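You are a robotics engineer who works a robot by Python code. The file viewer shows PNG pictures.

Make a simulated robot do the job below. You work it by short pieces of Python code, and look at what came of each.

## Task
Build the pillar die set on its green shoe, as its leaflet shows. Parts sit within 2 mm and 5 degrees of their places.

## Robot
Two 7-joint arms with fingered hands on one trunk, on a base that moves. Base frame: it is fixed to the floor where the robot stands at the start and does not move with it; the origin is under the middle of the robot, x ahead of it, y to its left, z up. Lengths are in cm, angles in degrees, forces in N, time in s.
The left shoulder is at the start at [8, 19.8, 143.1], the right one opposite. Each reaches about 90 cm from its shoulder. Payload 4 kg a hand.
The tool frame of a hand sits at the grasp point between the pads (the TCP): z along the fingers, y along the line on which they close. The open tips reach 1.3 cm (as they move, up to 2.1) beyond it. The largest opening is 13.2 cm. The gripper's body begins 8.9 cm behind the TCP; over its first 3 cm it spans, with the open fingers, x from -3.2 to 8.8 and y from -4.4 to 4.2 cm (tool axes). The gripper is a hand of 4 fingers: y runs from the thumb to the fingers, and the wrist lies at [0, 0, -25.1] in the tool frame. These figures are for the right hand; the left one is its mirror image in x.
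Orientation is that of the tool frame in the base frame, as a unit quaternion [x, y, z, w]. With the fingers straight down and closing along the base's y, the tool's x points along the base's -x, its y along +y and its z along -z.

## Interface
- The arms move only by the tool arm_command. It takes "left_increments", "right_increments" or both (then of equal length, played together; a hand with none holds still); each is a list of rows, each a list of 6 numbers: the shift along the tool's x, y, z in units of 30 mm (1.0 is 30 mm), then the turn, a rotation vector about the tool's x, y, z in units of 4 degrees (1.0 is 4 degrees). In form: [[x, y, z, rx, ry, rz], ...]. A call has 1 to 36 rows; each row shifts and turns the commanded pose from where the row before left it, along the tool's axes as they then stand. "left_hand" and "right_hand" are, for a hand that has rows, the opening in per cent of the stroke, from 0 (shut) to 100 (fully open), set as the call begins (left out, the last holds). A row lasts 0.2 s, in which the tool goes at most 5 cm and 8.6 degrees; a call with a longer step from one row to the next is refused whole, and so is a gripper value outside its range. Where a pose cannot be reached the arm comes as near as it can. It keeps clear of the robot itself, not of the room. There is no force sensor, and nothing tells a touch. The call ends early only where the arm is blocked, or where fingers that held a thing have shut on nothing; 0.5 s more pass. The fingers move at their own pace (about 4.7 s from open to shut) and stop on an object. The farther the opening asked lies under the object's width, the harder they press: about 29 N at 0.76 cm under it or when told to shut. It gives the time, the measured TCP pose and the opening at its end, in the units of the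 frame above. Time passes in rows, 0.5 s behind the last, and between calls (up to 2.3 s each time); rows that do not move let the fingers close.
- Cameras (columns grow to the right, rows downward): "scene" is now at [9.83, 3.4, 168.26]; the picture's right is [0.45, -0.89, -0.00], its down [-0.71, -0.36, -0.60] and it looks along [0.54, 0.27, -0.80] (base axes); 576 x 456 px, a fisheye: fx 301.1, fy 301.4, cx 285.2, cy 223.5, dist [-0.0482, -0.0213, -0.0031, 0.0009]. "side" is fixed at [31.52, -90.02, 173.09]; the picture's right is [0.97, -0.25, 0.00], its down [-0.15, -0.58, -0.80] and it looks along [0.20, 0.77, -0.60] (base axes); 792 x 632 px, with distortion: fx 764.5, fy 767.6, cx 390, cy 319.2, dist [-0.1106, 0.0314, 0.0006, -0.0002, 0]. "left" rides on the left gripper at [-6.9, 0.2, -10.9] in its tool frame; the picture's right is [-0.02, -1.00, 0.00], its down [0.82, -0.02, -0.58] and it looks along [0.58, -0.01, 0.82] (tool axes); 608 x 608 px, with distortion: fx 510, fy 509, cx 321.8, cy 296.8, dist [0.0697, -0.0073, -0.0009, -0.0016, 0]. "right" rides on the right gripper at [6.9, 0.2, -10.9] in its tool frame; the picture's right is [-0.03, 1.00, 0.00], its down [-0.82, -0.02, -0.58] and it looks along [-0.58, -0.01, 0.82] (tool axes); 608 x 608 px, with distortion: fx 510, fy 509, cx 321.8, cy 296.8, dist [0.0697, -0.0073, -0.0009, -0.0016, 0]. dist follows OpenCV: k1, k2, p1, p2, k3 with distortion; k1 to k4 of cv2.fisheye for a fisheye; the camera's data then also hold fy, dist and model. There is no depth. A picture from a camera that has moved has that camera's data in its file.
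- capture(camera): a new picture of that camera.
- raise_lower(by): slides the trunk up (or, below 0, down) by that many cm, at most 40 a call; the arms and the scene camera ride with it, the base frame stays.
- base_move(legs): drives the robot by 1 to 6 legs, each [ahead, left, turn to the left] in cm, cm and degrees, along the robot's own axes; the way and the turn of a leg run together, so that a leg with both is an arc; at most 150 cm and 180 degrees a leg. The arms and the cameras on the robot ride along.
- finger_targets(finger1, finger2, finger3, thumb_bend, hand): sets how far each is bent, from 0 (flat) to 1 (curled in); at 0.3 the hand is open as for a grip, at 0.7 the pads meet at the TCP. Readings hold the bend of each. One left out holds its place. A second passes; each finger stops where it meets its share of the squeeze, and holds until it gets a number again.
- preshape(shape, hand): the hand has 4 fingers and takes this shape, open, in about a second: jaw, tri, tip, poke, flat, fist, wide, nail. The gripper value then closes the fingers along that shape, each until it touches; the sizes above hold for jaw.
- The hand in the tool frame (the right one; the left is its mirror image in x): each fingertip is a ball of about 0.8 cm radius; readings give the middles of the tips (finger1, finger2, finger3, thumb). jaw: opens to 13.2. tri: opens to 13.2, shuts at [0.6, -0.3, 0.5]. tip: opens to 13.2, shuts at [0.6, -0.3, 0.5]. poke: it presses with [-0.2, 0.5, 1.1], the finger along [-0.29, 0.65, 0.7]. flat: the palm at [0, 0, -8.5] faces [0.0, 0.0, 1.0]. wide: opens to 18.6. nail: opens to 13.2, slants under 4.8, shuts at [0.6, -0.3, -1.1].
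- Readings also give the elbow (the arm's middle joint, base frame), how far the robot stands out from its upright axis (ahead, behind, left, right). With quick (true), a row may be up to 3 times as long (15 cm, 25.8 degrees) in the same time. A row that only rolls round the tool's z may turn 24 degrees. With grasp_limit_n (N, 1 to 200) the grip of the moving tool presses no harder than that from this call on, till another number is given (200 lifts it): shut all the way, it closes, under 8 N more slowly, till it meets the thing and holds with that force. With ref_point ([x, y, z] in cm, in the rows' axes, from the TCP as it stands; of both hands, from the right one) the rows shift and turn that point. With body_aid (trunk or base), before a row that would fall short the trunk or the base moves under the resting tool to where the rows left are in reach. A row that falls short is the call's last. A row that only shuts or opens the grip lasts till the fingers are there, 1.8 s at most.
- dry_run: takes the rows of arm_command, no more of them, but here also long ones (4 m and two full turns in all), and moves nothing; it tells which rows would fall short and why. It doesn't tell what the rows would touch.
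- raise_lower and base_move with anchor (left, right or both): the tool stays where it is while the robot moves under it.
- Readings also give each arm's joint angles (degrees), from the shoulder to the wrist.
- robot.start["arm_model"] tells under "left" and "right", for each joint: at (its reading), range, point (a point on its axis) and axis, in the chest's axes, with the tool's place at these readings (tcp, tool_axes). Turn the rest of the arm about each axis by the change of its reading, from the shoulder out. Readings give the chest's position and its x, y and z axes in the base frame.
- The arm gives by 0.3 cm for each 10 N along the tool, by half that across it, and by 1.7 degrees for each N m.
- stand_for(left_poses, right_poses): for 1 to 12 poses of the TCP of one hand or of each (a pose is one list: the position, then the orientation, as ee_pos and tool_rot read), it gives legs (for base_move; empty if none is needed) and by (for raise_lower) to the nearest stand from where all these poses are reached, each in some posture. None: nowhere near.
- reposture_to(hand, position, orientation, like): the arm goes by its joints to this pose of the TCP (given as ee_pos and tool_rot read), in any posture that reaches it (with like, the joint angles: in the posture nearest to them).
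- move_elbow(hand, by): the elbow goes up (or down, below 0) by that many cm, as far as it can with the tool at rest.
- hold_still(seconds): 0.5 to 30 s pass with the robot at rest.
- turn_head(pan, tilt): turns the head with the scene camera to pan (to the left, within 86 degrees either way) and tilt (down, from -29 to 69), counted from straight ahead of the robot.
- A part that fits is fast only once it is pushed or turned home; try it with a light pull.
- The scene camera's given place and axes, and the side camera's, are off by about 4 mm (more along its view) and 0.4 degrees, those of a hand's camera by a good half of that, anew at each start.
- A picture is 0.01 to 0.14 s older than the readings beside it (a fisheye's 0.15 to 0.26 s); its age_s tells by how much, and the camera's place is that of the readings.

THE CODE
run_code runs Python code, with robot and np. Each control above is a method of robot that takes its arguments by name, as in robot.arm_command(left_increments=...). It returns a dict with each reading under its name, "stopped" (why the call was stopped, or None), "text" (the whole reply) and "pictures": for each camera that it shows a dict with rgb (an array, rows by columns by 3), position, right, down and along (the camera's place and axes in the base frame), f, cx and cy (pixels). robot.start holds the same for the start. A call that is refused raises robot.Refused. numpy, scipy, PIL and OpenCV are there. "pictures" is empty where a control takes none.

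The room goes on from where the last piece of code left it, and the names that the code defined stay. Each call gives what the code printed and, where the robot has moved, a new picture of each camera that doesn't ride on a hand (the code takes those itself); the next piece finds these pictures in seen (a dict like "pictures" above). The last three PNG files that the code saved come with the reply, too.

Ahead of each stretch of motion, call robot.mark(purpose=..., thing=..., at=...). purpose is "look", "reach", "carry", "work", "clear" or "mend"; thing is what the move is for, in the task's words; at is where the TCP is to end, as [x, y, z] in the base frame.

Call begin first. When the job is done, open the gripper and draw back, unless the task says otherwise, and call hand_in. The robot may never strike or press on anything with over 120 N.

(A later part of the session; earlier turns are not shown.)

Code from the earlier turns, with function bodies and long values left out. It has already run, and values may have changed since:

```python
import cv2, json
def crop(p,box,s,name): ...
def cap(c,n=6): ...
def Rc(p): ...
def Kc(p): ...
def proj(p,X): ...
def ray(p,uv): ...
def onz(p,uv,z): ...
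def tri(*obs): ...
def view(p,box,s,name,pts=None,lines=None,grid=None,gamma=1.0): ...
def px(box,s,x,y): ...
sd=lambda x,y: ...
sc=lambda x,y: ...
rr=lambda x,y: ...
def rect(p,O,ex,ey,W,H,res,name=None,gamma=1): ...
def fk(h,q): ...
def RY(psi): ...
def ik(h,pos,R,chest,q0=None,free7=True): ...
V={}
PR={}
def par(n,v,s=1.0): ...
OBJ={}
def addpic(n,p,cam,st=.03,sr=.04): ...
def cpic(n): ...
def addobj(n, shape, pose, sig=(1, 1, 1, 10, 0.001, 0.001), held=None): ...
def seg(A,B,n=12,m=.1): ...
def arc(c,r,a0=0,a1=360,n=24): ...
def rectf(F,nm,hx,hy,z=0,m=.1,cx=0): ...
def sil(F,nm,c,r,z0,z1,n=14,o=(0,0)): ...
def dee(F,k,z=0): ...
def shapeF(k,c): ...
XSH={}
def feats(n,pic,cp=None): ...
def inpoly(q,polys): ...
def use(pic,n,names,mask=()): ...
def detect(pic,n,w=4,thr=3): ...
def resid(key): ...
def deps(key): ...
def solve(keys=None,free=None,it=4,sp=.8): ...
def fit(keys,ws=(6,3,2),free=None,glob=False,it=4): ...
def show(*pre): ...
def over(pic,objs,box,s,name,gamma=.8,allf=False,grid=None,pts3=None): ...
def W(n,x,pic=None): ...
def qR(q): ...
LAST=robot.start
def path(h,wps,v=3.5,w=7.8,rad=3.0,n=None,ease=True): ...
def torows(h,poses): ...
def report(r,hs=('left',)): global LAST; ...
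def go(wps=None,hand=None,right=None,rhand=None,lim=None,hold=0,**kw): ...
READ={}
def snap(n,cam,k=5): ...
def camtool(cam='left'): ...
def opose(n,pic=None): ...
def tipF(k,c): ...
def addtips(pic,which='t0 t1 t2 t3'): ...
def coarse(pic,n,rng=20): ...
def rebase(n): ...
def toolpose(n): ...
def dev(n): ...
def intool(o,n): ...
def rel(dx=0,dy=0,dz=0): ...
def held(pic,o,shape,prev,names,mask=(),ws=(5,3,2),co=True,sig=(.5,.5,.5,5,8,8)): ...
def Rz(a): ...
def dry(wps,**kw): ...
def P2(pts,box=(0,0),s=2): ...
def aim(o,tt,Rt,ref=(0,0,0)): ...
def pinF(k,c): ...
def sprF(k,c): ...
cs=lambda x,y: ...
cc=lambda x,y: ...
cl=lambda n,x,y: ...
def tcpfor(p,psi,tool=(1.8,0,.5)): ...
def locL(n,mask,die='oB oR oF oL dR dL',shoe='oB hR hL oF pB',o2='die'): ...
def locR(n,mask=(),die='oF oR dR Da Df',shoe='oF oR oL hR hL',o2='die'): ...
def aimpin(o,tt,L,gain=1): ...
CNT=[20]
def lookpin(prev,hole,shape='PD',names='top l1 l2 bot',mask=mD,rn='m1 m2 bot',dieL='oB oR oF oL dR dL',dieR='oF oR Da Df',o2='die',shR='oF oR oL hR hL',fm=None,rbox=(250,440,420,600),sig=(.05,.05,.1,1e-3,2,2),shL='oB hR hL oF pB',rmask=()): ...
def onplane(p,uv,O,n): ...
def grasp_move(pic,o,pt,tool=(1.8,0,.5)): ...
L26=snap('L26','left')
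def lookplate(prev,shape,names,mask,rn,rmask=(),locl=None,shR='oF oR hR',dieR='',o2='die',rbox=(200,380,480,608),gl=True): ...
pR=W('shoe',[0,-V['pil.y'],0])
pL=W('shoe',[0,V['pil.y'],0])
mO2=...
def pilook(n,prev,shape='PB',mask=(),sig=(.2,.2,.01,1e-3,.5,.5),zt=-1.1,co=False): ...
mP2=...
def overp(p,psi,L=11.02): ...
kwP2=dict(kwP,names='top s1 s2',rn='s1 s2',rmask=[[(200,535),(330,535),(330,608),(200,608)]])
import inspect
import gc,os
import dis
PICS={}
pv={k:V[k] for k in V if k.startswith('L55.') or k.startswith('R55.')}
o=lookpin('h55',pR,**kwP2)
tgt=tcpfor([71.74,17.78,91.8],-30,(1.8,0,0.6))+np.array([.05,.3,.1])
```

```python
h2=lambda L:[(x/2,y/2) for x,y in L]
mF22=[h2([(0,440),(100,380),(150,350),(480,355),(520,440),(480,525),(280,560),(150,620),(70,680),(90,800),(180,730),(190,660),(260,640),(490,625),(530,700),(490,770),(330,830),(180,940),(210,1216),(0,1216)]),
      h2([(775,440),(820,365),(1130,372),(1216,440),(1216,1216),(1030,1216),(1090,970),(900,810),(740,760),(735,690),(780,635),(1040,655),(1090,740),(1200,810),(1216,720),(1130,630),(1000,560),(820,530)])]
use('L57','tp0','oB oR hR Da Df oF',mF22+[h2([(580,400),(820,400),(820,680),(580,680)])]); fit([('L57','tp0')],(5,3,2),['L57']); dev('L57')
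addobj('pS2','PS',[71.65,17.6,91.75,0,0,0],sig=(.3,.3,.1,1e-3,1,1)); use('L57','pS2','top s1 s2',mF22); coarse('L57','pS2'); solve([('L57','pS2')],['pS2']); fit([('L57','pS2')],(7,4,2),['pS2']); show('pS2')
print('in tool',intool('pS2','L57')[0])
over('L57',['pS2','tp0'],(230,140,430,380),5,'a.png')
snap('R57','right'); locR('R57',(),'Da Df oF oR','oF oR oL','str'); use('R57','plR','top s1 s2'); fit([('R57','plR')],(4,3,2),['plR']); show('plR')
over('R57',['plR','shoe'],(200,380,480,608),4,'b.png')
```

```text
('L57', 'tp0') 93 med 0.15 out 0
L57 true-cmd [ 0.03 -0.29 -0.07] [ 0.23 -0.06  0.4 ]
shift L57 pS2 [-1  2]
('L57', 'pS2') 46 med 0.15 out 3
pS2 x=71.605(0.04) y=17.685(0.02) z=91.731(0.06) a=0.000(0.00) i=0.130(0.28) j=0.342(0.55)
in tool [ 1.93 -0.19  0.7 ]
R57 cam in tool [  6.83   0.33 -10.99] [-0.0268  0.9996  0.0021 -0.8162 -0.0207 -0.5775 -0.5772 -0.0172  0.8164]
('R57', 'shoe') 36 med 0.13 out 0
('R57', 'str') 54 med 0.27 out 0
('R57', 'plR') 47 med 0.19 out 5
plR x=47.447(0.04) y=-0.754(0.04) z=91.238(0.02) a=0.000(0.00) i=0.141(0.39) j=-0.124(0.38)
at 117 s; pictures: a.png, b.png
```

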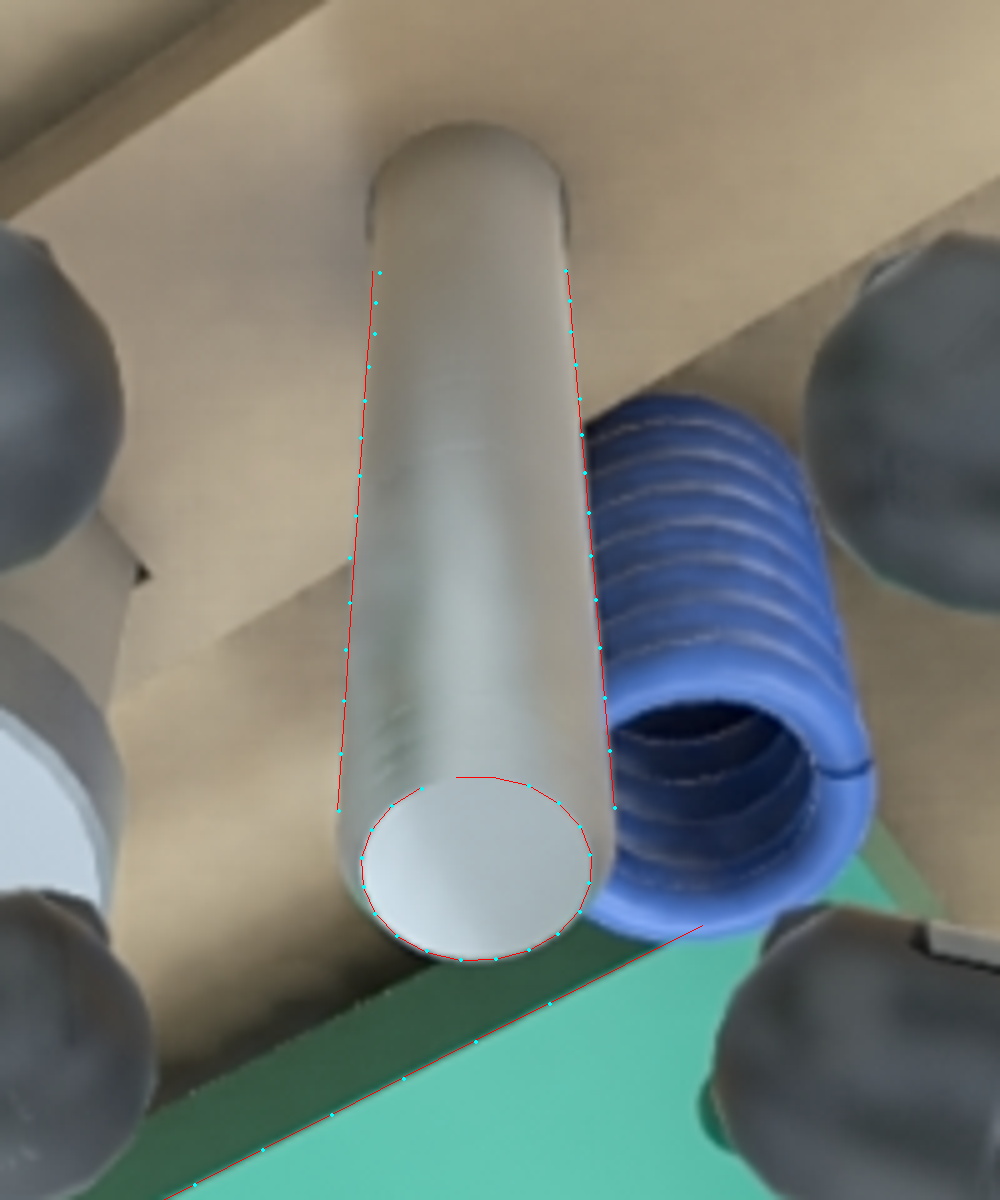

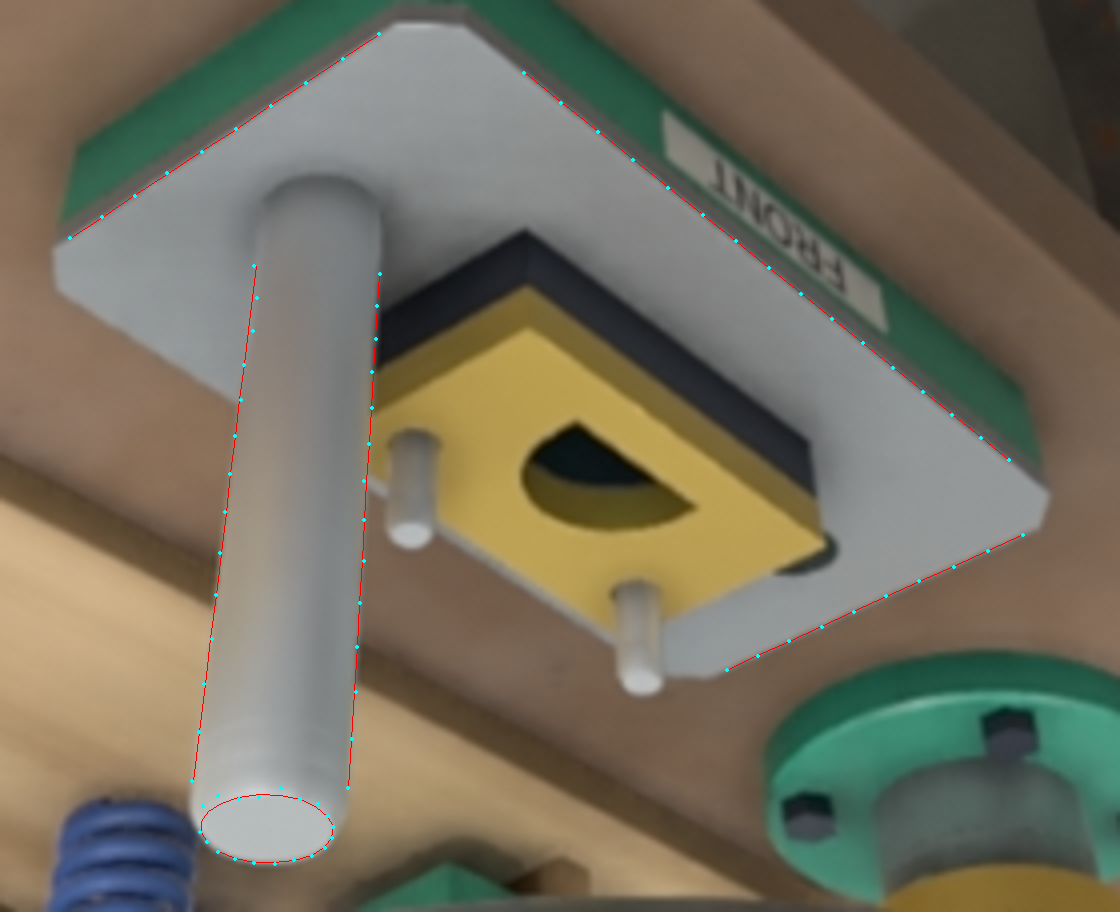

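```python
w=grasp_move('L57','pS2',(0,0,-1.5),(1.79,0.03,-1.1))
r=go([w],v=1.2)
def pilook2(n,prev,shape='PS',mask=(),fm=None,sig=(.2,.2,.02,1e-3,.5,.5),zt=-1.1,co=False):
    snap(n,'left'); use(n,'tp0','oB oR hR Da Df oF',(fm or mF22)+[[(265,150),(375,150),(375,430),(265,430)]]); fit([(n,'tp0')],(6,3,2),[n]); dev(n)
    t,R=opose(prev); addobj('h'+n,shape,[*t,0,V[prev+'.i'],V[prev+'.j']],sig=sig,held=n); use(n,'h'+n,'top s1 s2',mask)
    if co: coarse(n,'h'+n); solve([(n,'h'+n)],['h'+n])
    fit([(n,'h'+n)],(7,4,2),['h'+n]); show('h'+n)
    over(n,['h'+n,'tp0'],(0,0,608,608),2,'a.png'); ti,Ri=intool('h'+n,n); e=ti+Ri@[0,0,-(zt-ti[2])]; print('top in tool',ti,'at tips',e); return e
e=pilook2('L58','pS2',mask=mF22); CNT[0]=58
```

```text
rows 3
left t 118.2 pos [73.15 16.9  89.19] meas-cmd [ 0.04 -0.17 -0.01] rot [-0.11  0.03  0.2 ] gap 2.81 stop None
   q [-3.1, 17.0, 36.1, 43.6, 40.4, -119.2, 103.8] chest [14.06, -0.07, 137.61] tips [[-1.84, 2.25, -1.1], [1.79, 2.22, -1.12], [1.8, -2.16, -1.09], [-1.78, -2.29, -1.07]]
L58 cam in tool [ -6.79   0.23 -10.9 ] [-0.0252 -0.9997  0.0031  0.8158 -0.0223 -0.5779  0.5778 -0.0121  0.8161]
('L58', 'tp0') 89 med 0.12 out 0
L58 true-cmd [ 0.02 -0.1  -0.14] [ 0.14 -0.12  0.33]
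('L58', 'hL58') 48 med 0.17 out 1
hL58 x=71.547(0.02) y=17.717(0.01) z=91.739(0.02) a=0.000(0.00) i=0.076(0.18) j=0.245(0.32)
top in tool [ 1.75 -0.13 -2.68] at tips [ 1.76 -0.13 -1.1 ]
at 118 s; pictures: scene, side, a.png
```

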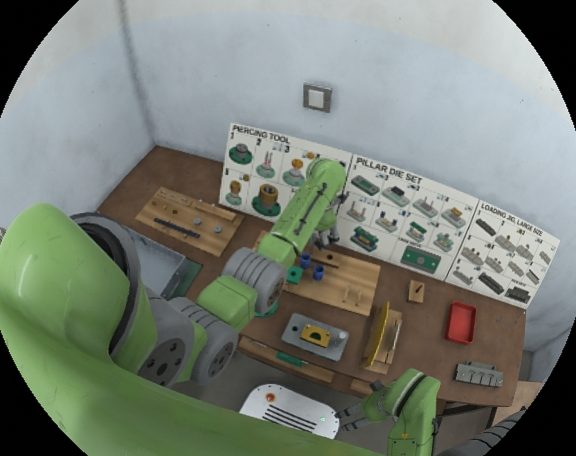

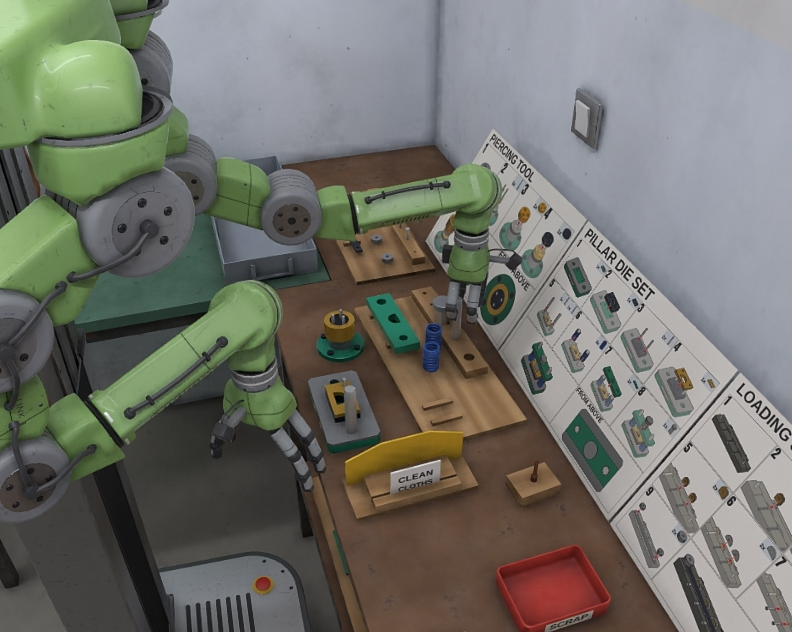

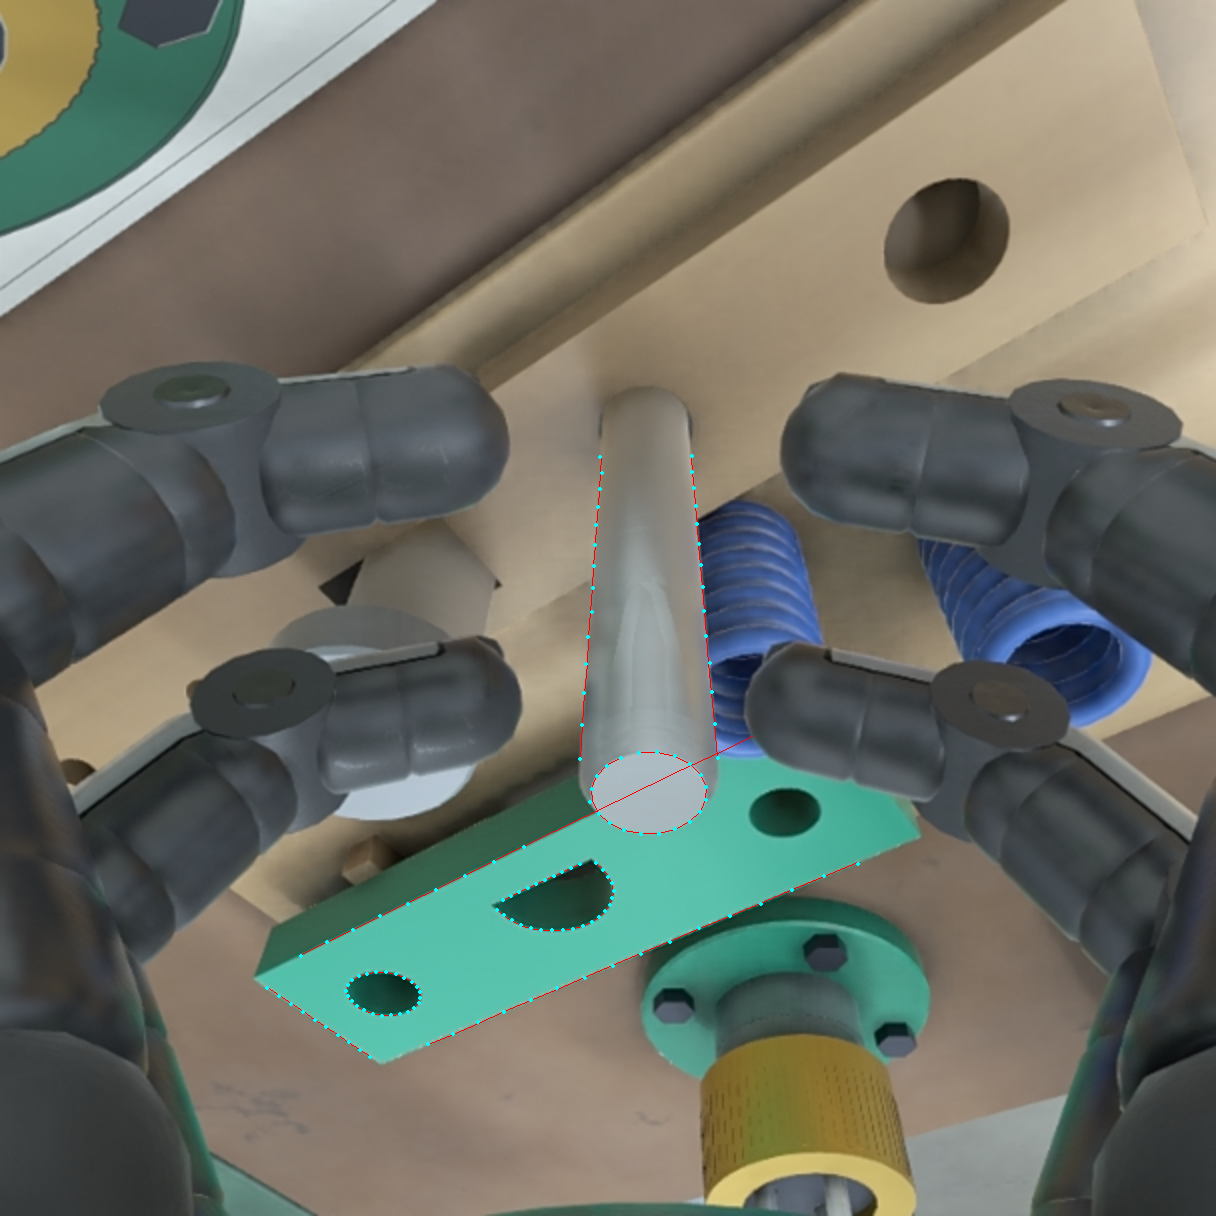

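```python
r=go([rel(-.05,-.1,0)],hand=6,lim=24,hold=7)
robot.mark(purpose='carry',thing='thin pillar',at=list(tcpfor([pL[0],pL[1],91.22],-30,(1.77,0,-2.6))))
r=go([rel(0,0,.8)],v=.2)
mF6=mF22+[[(225,175),(312,185),(312,262),(225,265)],[(335,185),(425,185),(425,268),(335,262)],[(150,315),(292,315),(292,395),(150,400)],[(345,315),(490,315),(490,400),(345,395)]]
e=pilook2('L59','hL58',mask=mF6,fm=mF6,sig=(.3,.3,1,1e-3,2,2)); CNT[0]=59
```

```text
rows 8
left t 120.1 pos [73.02 16.67 89.08] meas-cmd [-0.04 -0.3  -0.12] rot [ 0.11 -0.03  0.34] gap 0.76 stop None
   q [-3.2, 16.6, 36.3, 43.9, 40.4, -119.2, 104.0] chest [14.01, -0.08, 137.6] tips [[-1.78, 1.17, -1.06], [1.89, 1.27, -0.94], [1.81, -1.35, -1.02], [-1.79, -1.23, -1.1]]
rows 4
left t 121.4 pos [72.96 16.67 89.96] meas-cmd [-0.1  -0.3  -0.04] rot [ 0.08 -0.14  0.34] gap 0.77 stop None
   q [-3.3, 16.1, 37.8, 44.0, 41.3, -120.8, 105.0] chest [14.01, -0.05, 137.6] tips [[-1.78, 1.17, -1.06], [1.8, 1.13, -1.13], [1.87, -1.12, -1.09], [-1.79, -1.23, -1.1]]
L59 cam in tool [ -6.9    0.26 -10.8 ] [-0.0233 -0.9997 -0.0016  0.8153 -0.0181 -0.5788  0.5786 -0.0148  0.8155]
('L59', 'tp0') 80 med 0.15 out 0
L59 true-cmd [-0.07 -0.21 -0.2 ] [ 0.16 -0.1   0.34]
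('L59', 'hL59') 9 med 0.29 out 1
hL59 x=72.055(0.11) y=17.365(0.08) z=92.275(0.17) a=0.000(0.00) i=-0.625(1.13) j=-0.856(1.62)
top in tool [ 1.12  0.07 -2.48] at tips [ 1.09  0.06 -1.1 ]
at 121 s; pictures: scene, side, a.png
```

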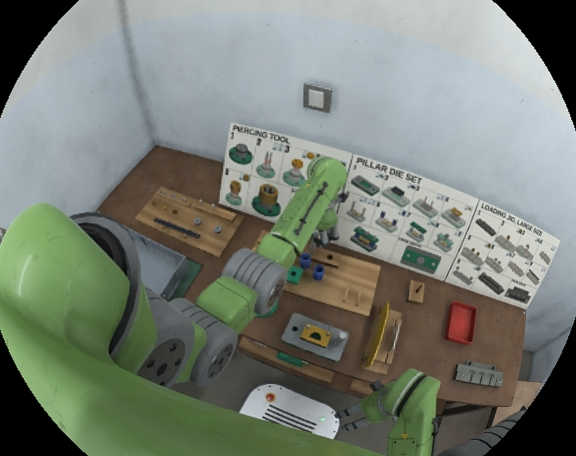

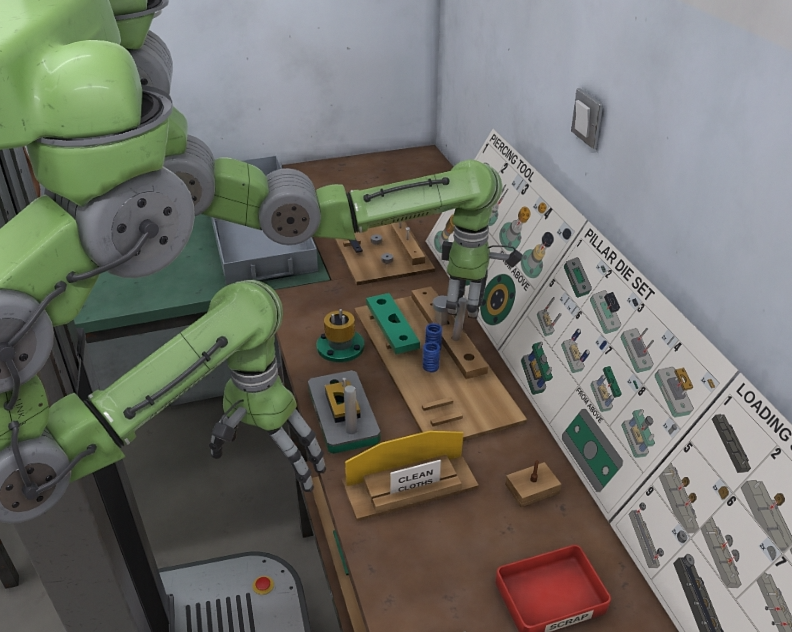

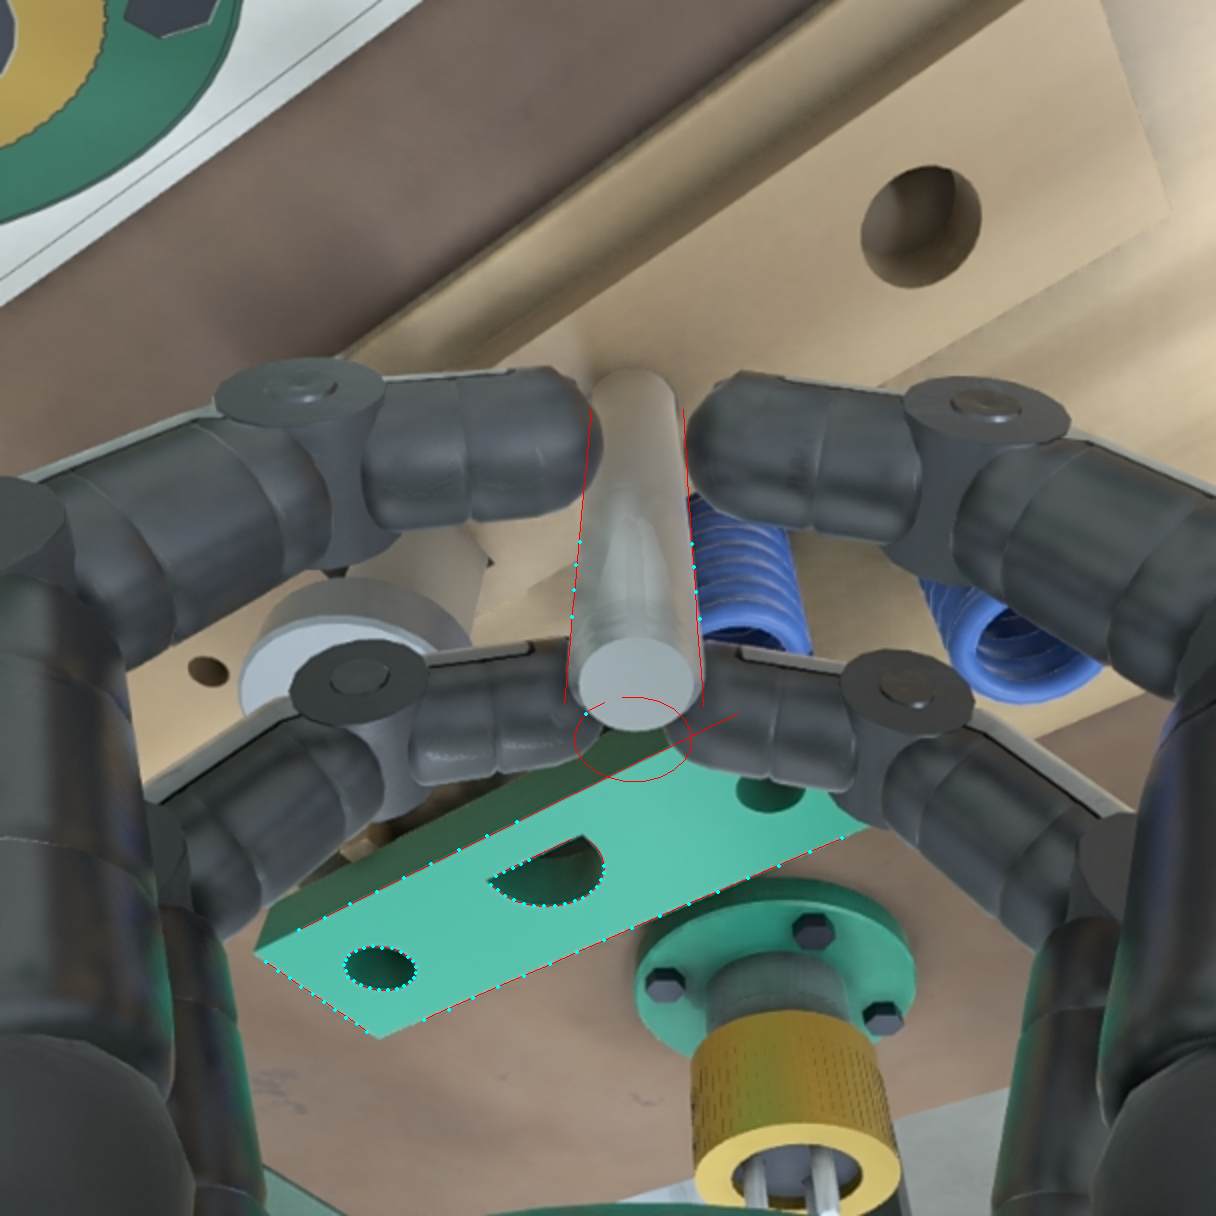

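```python
addobj('p59','PS',[72.2,17.3,91.75,0,2,3.5],sig=(.5,.5,.1,1e-3,3,3)); use('L59','p59','top s1 s2',mF6[:4]); coarse('L59','p59'); solve([('L59','p59')],['p59']); fit([('L59','p59')],(7,4,2),['p59']); show('p59'); print(intool('p59','L59')[0], W('p59',[0,0,-11.02]),W('p59',[0,0,-9.1]))
from PIL import Image
ims=[PICS[n]['rgb'] for n in('L9','L11','L17','L19','L32','L34')]
Image.fromarray(np.vstack([np.hstack(ims[:3]),np.hstack(ims[3:])])).save('a.png')
for n in('L9','L11','L17','L19','L27','L32','L34','L40','L41','L44','L45','L46','L47','L48','L49','L50','L51','L52','L55'): print(n,READ[n]['left_finger_gap'],READ[n]['left_fingertips'],[ (k,v) for k,v in READ[n].items() if 'left' in k and ('bend' in k or 'shape' in k)])
ims=[cv2.resize(PICS[n]['rgb'][380:608,200:480],None,fx=3,fy=3,interpolation=cv2.INTER_CUBIC) for n in('R13','R20')]
Image.fromarray(np.hstack(ims)).save('b.png'); print(LAST['text'])
```

```text
shift L59 p59 [ 1 -8]
('L59', 'p59') 32 med 0.14 out 1
p59 x=72.350(0.03) y=17.170(0.02) z=91.735(0.04) a=0.000(0.00) i=2.773(0.42) j=4.124(0.75)
[ 0.76  0.04 -1.94] [71.56 17.7  80.76] [71.7  17.61 82.67]
L9 8.84 [[-1.81, 5.24, 0.6], [1.77, 5.35, 0.54], [1.82, -5.23, 0.56], [-1.79, -5.22, 0.56]] [('left_shape', 'tip'), ('left_bend', [0.43, 0.43, 0.43, 0.44])]
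L11 6.65 [[-1.77, 3.99, 0.53], [1.83, 4.41, 0.55], [1.87, -4.27, 0.61], [-1.8, -3.94, 0.46]] [('left_shape', 'tip'), ('left_bend', [0.51, 0.48, 0.49, 0.51])]
L17 1.72 [[-1.76, 1.55, 0.51], [1.76, 1.77, 0.44], [1.86, -1.7, 0.52], [-1.86, -1.67, 0.44]] [('left_shape', 'tip'), ('left_bend', [0.65, 0.65, 0.65, 0.65])]
L19 0.0 [[-1.77, 0.78, 0.47], [1.81, 1.06, 0.56], [1.92, -1.03, 0.63], [-1.75, -0.54, 0.48]] [('left_shape', 'tip'), ('left_bend', [0.7, 0.69, 0.69, 0.7])]
L27 0.0 [[-1.79, 0.66, 0.54], [1.71, 0.93, 0.52], [1.78, -0.99, 0.53], [-1.85, -0.43, 0.5]] [('left_shape', 'tip'), ('left_bend', [0.7, 0.69, 0.69, 0.7])]
L32 5.0 [[-1.85, 3.32, -0.92], [1.77, 3.18, -1.03], [1.8, -3.35, -0.96], [-1.83, -3.32, -0.93]] [('left_shape', 'nail'), ('left_bend', [0.58, 0.58, 0.58, 0.42])]
L34 3.92 [[-1.81, 2.81, -1.25], [1.86, 2.74, -1.09], [1.83, -2.66, -1.09], [-1.84, -2.68, -1.05]] [('left_shape', 'nail'), ('left_bend', [0.62, 0.63, 0.63, 0.48])]
L40 2.91 [[-1.83, 2.18, 0.52], [1.8, 2.2, 0.48], [1.75, -2.23, 0.52], [-1.77, -2.21, 0.46]] [('left_shape', 'tip'), ('left_bend', [0.61, 0.61, 0.61, 0.61])]
L41 1.16 [[-1.73, 0.3, 0.09], [1.81, 0.62, 0.19], [1.77, -0.62, 0.17], [-1.81, -0.71, 0.25]] [('left_shape', 'tip'), ('left_bend', [0.73, 0.72, 0.72, 0.67])]
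L44 2.91 [[-1.8, 2.31, 0.45], [1.77, 2.28, 0.58], [1.81, -2.29, 0.55], [-1.87, -2.33, 0.65]] [('left_shape', 'tip'), ('left_bend', [0.61, 0.61, 0.61, 0.62])]
L45 1.36 [[-1.78, 1.43, 0.48], [1.85, 1.62, 0.67], [1.83, -1.66, 0.62], [-1.82, -1.54, 0.51]] [('left_shape', 'tip'), ('left_bend', [0.66, 0.65, 0.65, 0.65])]
L46 1.44 [[-1.78, 1.43, 0.48], [1.75, 1.51, 0.43], [1.87, -1.52, 0.5], [-1.82, -1.54, 0.51]] [('left_shape', 'tip'), ('left_bend', [0.66, 0.66, 0.66, 0.65])]
L47 1.44 [[-1.78, 1.43, 0.48], [1.75, 1.51, 0.43], [1.87, -1.52, 0.5], [-1.82, -1.54, 0.51]] [('left_shape', 'tip'), ('left_bend', [0.66, 0.66, 0.66, 0.65])]
L48 2.86 [[-1.86, 2.18, -1.16], [1.78, 2.24, -1.12], [1.74, -2.17, -1.12], [-1.76, -2.32, -1.05]] [('left_shape', 'nail'), ('left_bend', [0.66, 0.66, 0.66, 0.5])]
L49 0.97 [[-1.83, 1.18, -1.12], [1.81, 1.54, -0.93], [1.74, -1.61, -1.0], [-1.86, -1.33, -1.09]] [('left_shape', 'nail'), ('left_bend', [0.73, 0.71, 0.71, 0.57])]
L50 1.01 [[-1.83, 1.18, -1.12], [1.81, 1.54, -0.93], [1.7, -1.47, -0.96], [-1.86, -1.33, -1.09]] [('left_shape', 'nail'), ('left_bend', [0.73, 0.71, 0.71, 0.57])]
L51 1.04 [[-1.83, 1.18, -1.12], [1.81, 1.54, -0.93], [1.81, -1.44, -0.98], [-1.86, -1.33, -1.09]] [('left_shape', 'nail'), ('left_bend', [0.73, 0.71, 0.71, 0.57])]
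L52 1.03 [[-1.83, 1.18, -1.12], [1.81, 1.54, -0.93], [1.81, -1.44, -0.98], [-1.86, -1.33, -1.09]] [('left_shape', 'nail'), ('left_bend', [0.73, 0.71, 0.72, 0.57])]
L55 1.08 [[-1.83, 1.18, -1.12], [1.83, 1.55, -1.1], [1.74, -1.44, -1.1], [-1.86, -1.33, -1.09]] [('left_shape', 'nail'), ('left_bend', [0.73, 0.72, 0.72, 0.57])]
time_s: 121.4
left_ee_pos: [72.96, 16.67, 89.96]
left_tool_rot: [0.256, 0.967, 0.001, 0.001]
left_finger_gap: 0.77
left_shape: nail
left_bend: [0.73, 0.73, 0.73, 0.58]
left_fingertips: [[-1.78, 1.17, -1.06], [1.8, 1.13, -1.13], [1.87, -1.12, -1.09], [-1.79, -1.23, -1.1]]
left_joint angles: [-3.3, 16.1, 37.8, 44.0, 41.3, -120.8, 105.0]
left_elbow: [42.14, 18.52, 114.56]
right_ee_pos: [32.89, -13.94, 93.01]
right_tool_rot: [-0.437, 0.899, 0.0, 0.0]
right_finger_gap: 13.19
right_shape: jaw
right_bend: [0.3, 0.3, 0.3, 0.3]
right_fingertips: [[1.73, 7.38, 0.51], [-1.78, 7.41, 0.54], [-1.8, -7.4, 0.51], [1.84, -7.44, 0.49]]
right_joint angles: [-28.7, -67.6, 47.1, 124.5, 132.3, 130.9, 19.2]
right_elbow: [5.73, -28.58, 114.44]
left joints allow a turn about the tool's z of: [280.0, -70.0]
trunk travel left (down, up): [-78.7, 5.3]
robot x, y, heading: [14.11, 0.13, -0.1]
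stands out: [68.0, 27.5, 27.5, 35.2]
chest position: [14.01, -0.05, 137.6]
chest axes: [[1.0, -0.0012, -0.0012], [0.0012, 1.0, 0.0001], [0.0012, -0.0001, 1.0]]
head pan, tilt: [26.6, 53.0]
at 121 s; pictures: a.png, b.png
```

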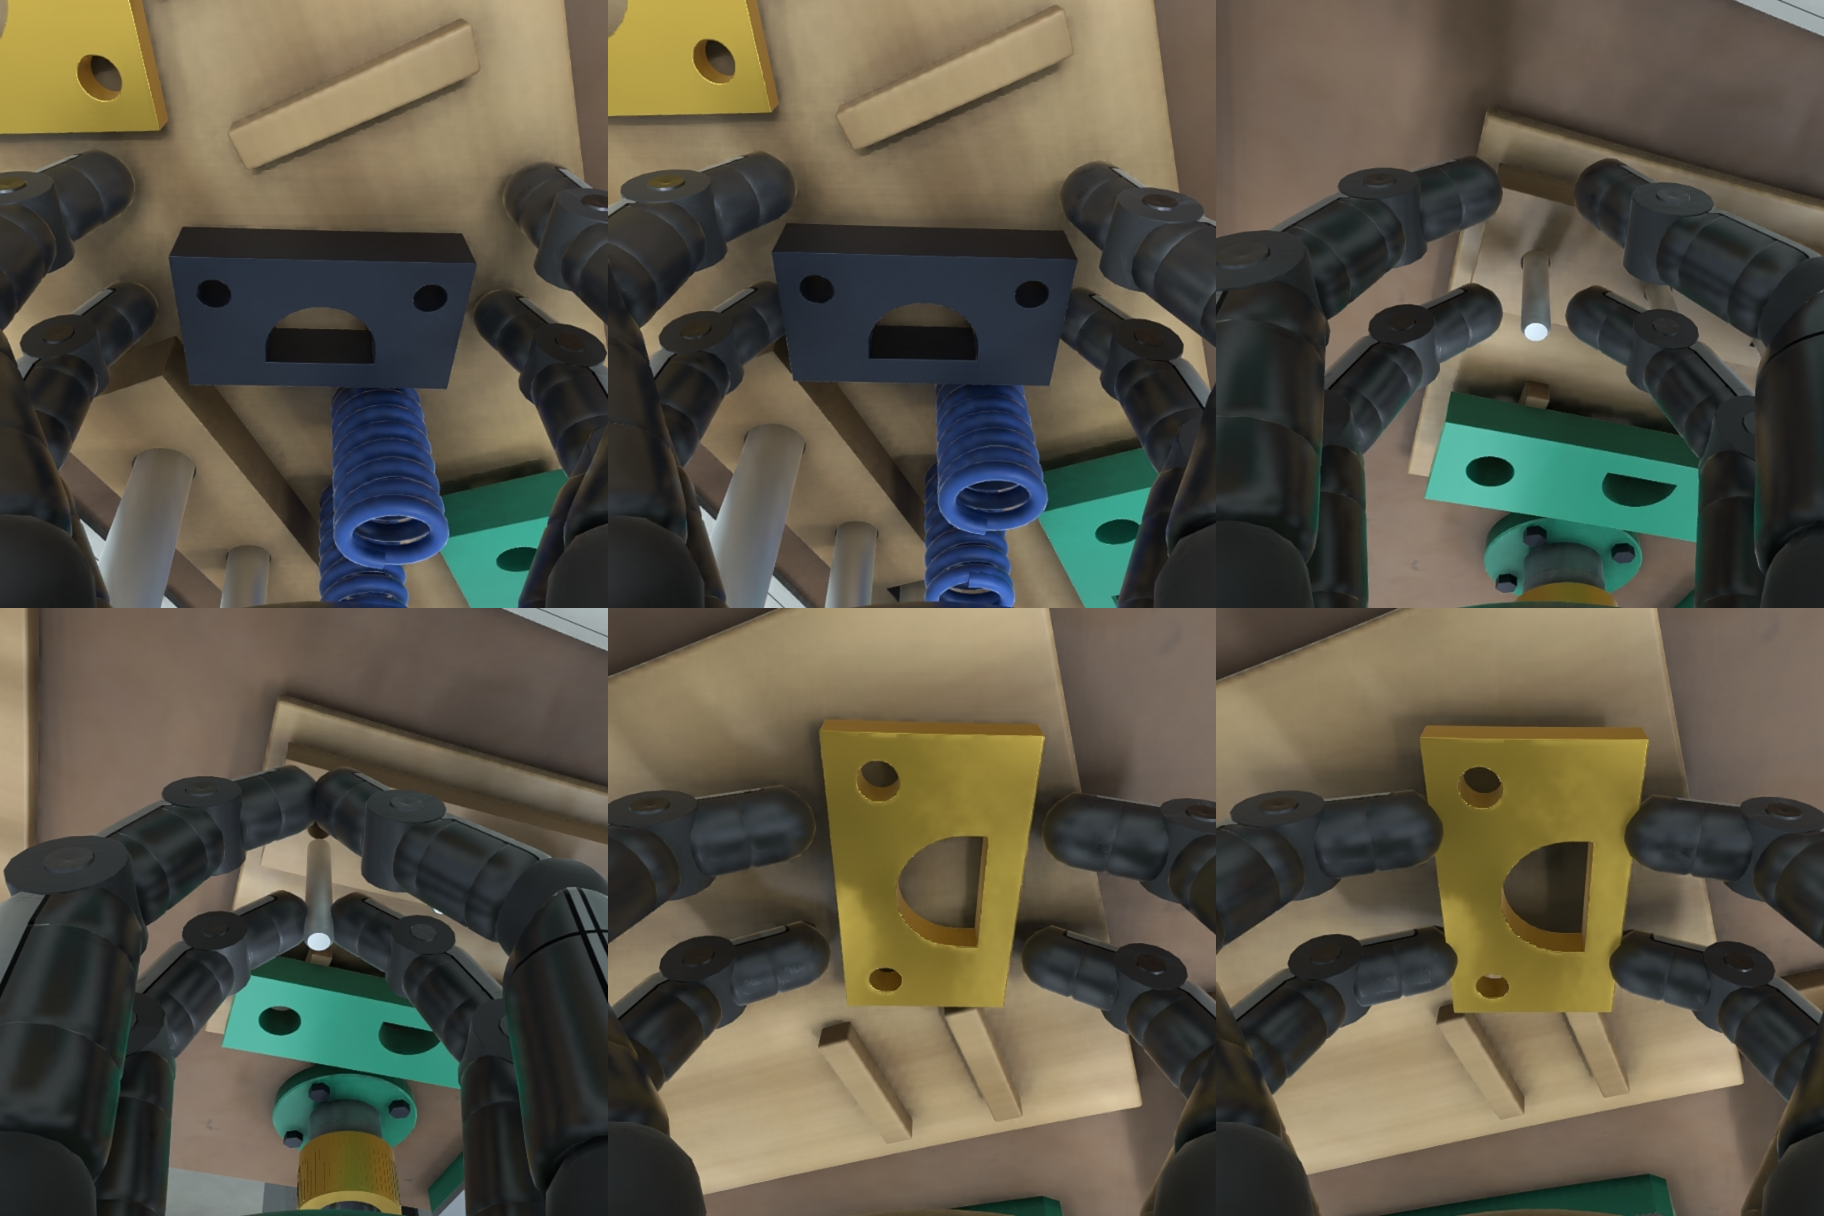

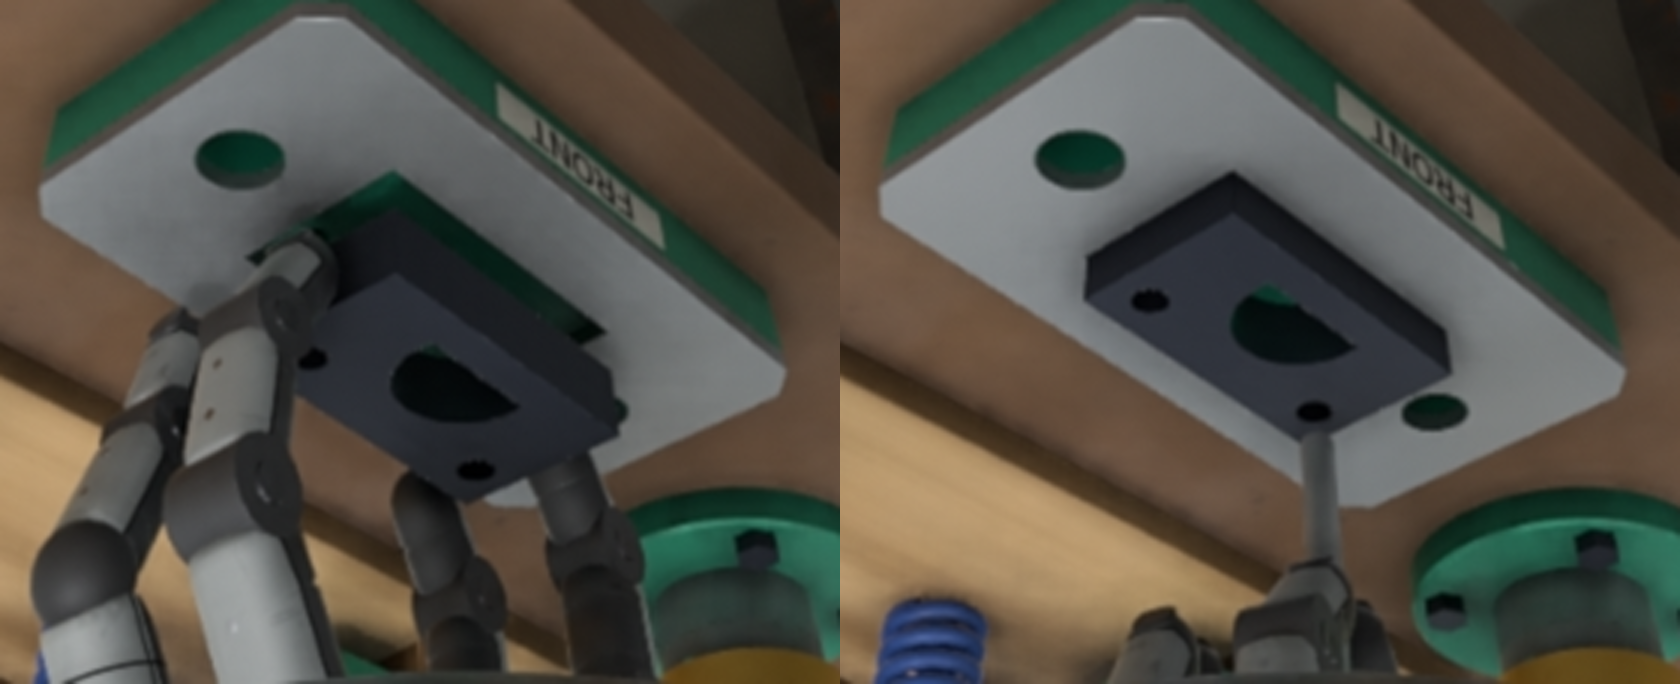

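```python
import json,glob
fs=sorted(glob.glob('pics/*_left.json'),key=lambda s:int(s.split('/')[1].split('_')[0]))
J=[json.load(open(f)) for f in fs]; print(J[-1])
grp=[]
for f,j in zip(fs,J):
    k=int(f.split('/')[1].split('_')[0])
    if grp and np.allclose(grp[-1]['j']['position'],j['position'],atol=1e-6) : grp[-1]['f'].append(f)
    else: grp.append(dict(j=j,f=[f]))
for n in READ:
    if n[0]=='L' and n not in PICS:
        R=qR(READ[n]['left_tool_rot']); c=np.array(READ[n]['left_ee_pos'])+R@[-6.85,.25,-10.85]
        d=[np.linalg.norm(np.array(g['j']['position'])-c) for g in grp]; i=np.argsort(d)[:3]; print(n,[(int(k),round(d[k],2)) for k in i])
print(len(grp))
for k in ('pB','pB2','hL44','hL45','hL46','hL47','hL48','hL49','hL50','hL51'): show(k)
```

```text
{'position': [79.06, 13.47, 100.77], 'right': [-0.4744, -0.8803, -0.0008], 'down': [-0.7188, 0.3869, 0.5776], 'along': [-0.5081, 0.2746, -0.8163], 'f': 510.0, 'cx': 321.8, 'cy': 296.8, 'fy': 509.0, 'dist': [0.0697, -0.0073, -0.0009, -0.0016, 0], 'model': 'radial', 'age_s': 0.024}
L21 [(24, np.float64(0.2)), (23, np.float64(0.82)), (25, np.float64(1.1))]
L22 [(25, np.float64(0.19)), (24, np.float64(0.95)), (23, np.float64(1.68))]
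L23 [(26, np.float64(0.14)), (27, np.float64(0.18)), (16, np.float64(0.87))]
L24 [(27, np.float64(0.26)), (26, np.float64(0.33)), (16, np.float64(0.95))]
L28 [(31, np.float64(0.17)), (32, np.float64(0.54)), (33, np.float64(3.92))]
L29 [(32, np.float64(0.11)), (31, np.float64(0.51)), (33, np.float64(3.51))]
L30 [(33, np.float64(0.34)), (32, np.float64(3.24)), (31, np.float64(3.79))]
L35 [(38, np.float64(0.22)), (39, np.float64(0.46)), (40, np.float64(1.34))]
L36 [(39, np.float64(0.06)), (38, np.float64(0.52)), (40, np.float64(0.91))]
L37 [(40, np.float64(0.13)), (39, np.float64(0.96)), (38, np.float64(1.34))]
L38 [(41, np.float64(0.29)), (40, np.float64(1.52)), (39, np.float64(2.48))]
L39 [(42, np.float64(0.14)), (46, np.float64(1.57)), (45, np.float64(1.57))]
L40 [(43, np.float64(0.21)), (50, np.float64(0.51)), (55, np.float64(0.62))]
L41 [(44, np.float64(0.09)), (45, np.float64(0.31)), (46, np.float64(0.31))]
L42 [(44, np.float64(0.09)), (45, np.float64(0.31)), (46, np.float64(0.31))]
L43 [(47, np.float64(0.17)), (46, np.float64(0.18)), (45, np.float64(0.18))]
L44 [(48, np.float64(0.05)), (49, np.float64(0.22)), (54, np.float64(0.3))]
L45 [(49, np.float64(0.11)), (48, np.float64(0.17)), (53, np.float64(0.27))]
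L46 [(55, np.float64(0.23)), (49, np.float64(0.25)), (48, np.float64(0.33))]
L47 [(55, np.float64(0.23)), (49, np.float64(0.25)), (48, np.float64(0.33))]
L48 [(51, np.float64(0.15)), (52, np.float64(0.39)), (54, np.float64(0.78))]
L49 [(52, np.float64(0.06)), (51, np.float64(0.32)), (54, np.float64(0.48))]
L50 [(54, np.float64(0.1)), (53, np.float64(0.1)), (48, np.float64(0.19))]
L51 [(55, np.float64(0.05)), (50, np.float64(0.13)), (49, np.float64(0.47))]
L52 [(56, np.float64(0.25)), (57, np.float64(0.83)), (58, np.float64(0.84))]
L53 [(57, np.float64(0.22)), (58, np.float64(0.23)), (56, np.float64(0.93))]
L54 [(59, np.float64(0.22)), (60, np.float64(0.95)), (58, np.float64(1.05))]
64
pB x=72.283(0.01) y=11.650(0.02) z=91.828(0.01) a=0.000(0.00) i=-0.004(0.10) j=0.097(0.09)
pB2 x=72.316(0.01) y=11.628(0.01) z=91.825(0.01) a=0.000(0.00) i=-0.020(0.08) j=0.028(0.10)
hL44 x=72.221(0.01) y=11.661(0.01) z=91.825(0.01) a=0.000(0.00) i=-0.068(0.13) j=0.210(0.33)
hL45 x=72.336(0.04) y=11.765(0.01) z=91.790(0.04) a=0.000(0.00) i=-0.435(0.18) j=0.919(0.50)
hL46 x=72.736(0.07) y=11.539(0.02) z=91.838(0.08) a=0.000(0.00) i=0.618(0.36) j=2.690(1.05)
hL47 x=72.735(0.07) y=11.539(0.02) z=91.835(0.08) a=0.000(0.00) i=0.619(0.36) j=2.711(1.05)
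hL48 x=72.293(0.01) y=11.646(0.01) z=91.822(0.01) a=0.000(0.00) i=0.061(0.12) j=0.137(0.33)
hL49 x=72.283(0.06) y=11.634(0.02) z=91.785(0.05) a=0.000(0.00) i=0.197(0.28) j=0.277(0.86)
hL50 x=72.320(0.07) y=11.684(0.02) z=92.211(0.06) a=0.020(0.00) i=0.227(0.34) j=0.491(1.01)
hL51 x=72.326(0.07) y=11.611(0.02) z=93.063(0.06) a=-0.050(0.00) i=0.010(0.35) j=0.768(1.01)
at 121 s; pictures: none, as the robot has not moved
```

```python
def restore(n,gi):
    g=grp[gi]; fl=np.mean([np.array(Image.open(f.replace('.json','.png')).convert('RGB'),float) for f in g['f']],0)
    p=dict(g['j']); 
    for k in('position','right','down','along'): p[k]=np.array(p[k],float)
    p['fl']=fl; p['rgb']=np.clip(fl+.5,0,255).astype(np.uint8); pv={k:V[k] for k in V if k.startswith(n+'.')}
    addpic(n,p,'left'); V.update(pv)
for n,gi in dict(L39=42,L40=43,L44=48,L45=49,L48=51,L49=52,L50=54,L51=55,L52=56).items(): restore(n,gi)
def attips(o,n,zt):
    ti,Ri=intool(o,n); return ti+Ri@[0,0,-(zt-ti[2])],ti
for o_,n,zt in(('pB','L40',.5),('hL44','L44',.5),('hL45','L45',.5),('hL48','L48',-1.1),('hL49','L49',-1.1),('hL50','L50',-1.1),('hL51','L51',-1.1),('h52','L52',-1.1),('h56','L56',-1.1),('hL58','L58',-1.1)): print(n,*attips(o_,n,zt))
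# refit thin with top z 91.825 and free radii
addobj('pS3','PS',[71.62,17.68,91.825,0,0,0],sig=(.3,.3,.01,1e-3,.2,.2))
for n in('L57','L58'): use(n,'pS3','top s1 s2',mF22)
print(PR['PS.r'],PR['PS.rt'])
fit([(n,k) for n in('L57','L58') for k in('pS3','tp0')],(5,3,2),['pS3','L57','L58','PS']); show('pS3'); show('PS'); print(attips('pS3','L58',-1.1)); dev('L58')
ims=[cv2.resize((255*(PICS[n]['fl'][290:440,220:420]/255)**.6).astype(np.uint8),None,fx=4,fy=4,interpolation=cv2.INTER_CUBIC) for n in('L48','L49','L52','L58')]
Image.fromarray(np.vstack([np.hstack(ims[:2]),np.hstack(ims[2:])])).save('a.png')
```

```text
L40 [1.76 0.14 0.5 ] [ 1.76  0.15 -0.8 ]
L44 [ 1.83 -0.04  0.5 ] [ 1.83 -0.02 -1.89]
L45 [1.82 0.01 0.5 ] [ 1.79  0.05 -1.78]
L48 [ 1.94 -0.08 -1.1 ] [ 1.94 -0.08 -2.71]
L49 [ 1.74  0.01 -1.1 ] [ 1.74  0.01 -2.57]
L50 [ 1.76  0.03 -1.1 ] [ 1.75  0.03 -2.45]
L51 [ 1.75  0.02 -1.1 ] [ 1.74  0.03 -2.51]
L52 [ 1.81  0.03 -1.1 ] [ 1.81  0.03 -2.49]
L56 [ 1.76  0.03 -1.1 ] [ 1.77  0.01 -2.63]
L58 [ 1.76 -0.13 -1.1 ] [ 1.75 -0.13 -2.68]
(0.8, 0.03) (0.66, 0.1)
('L57', 'pS3') 46 med 0.15 out 2
('L57', 'tp0') 92 med 0.15 out 0
('L58', 'pS3') 48 med 0.15 out 2
('L58', 'tp0') 89 med 0.11 out 0
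pS3 x=71.648(0.02) y=17.663(0.02) z=91.826(0.01) a=0.000(0.00) i=-0.001(0.11) j=0.047(0.18)
PS r=0.803(0.00) rt=0.654(0.00) rb=0.660(0.03) L=11.020(0.05) v=8.200(0.00)
(array([ 1.65, -0.13, -1.1 ]), array([ 1.65, -0.12, -2.78]))
L58 true-cmd [ 0.03 -0.11 -0.15] [ 0.16 -0.07  0.33]
at 121 s; pictures: a.png
```

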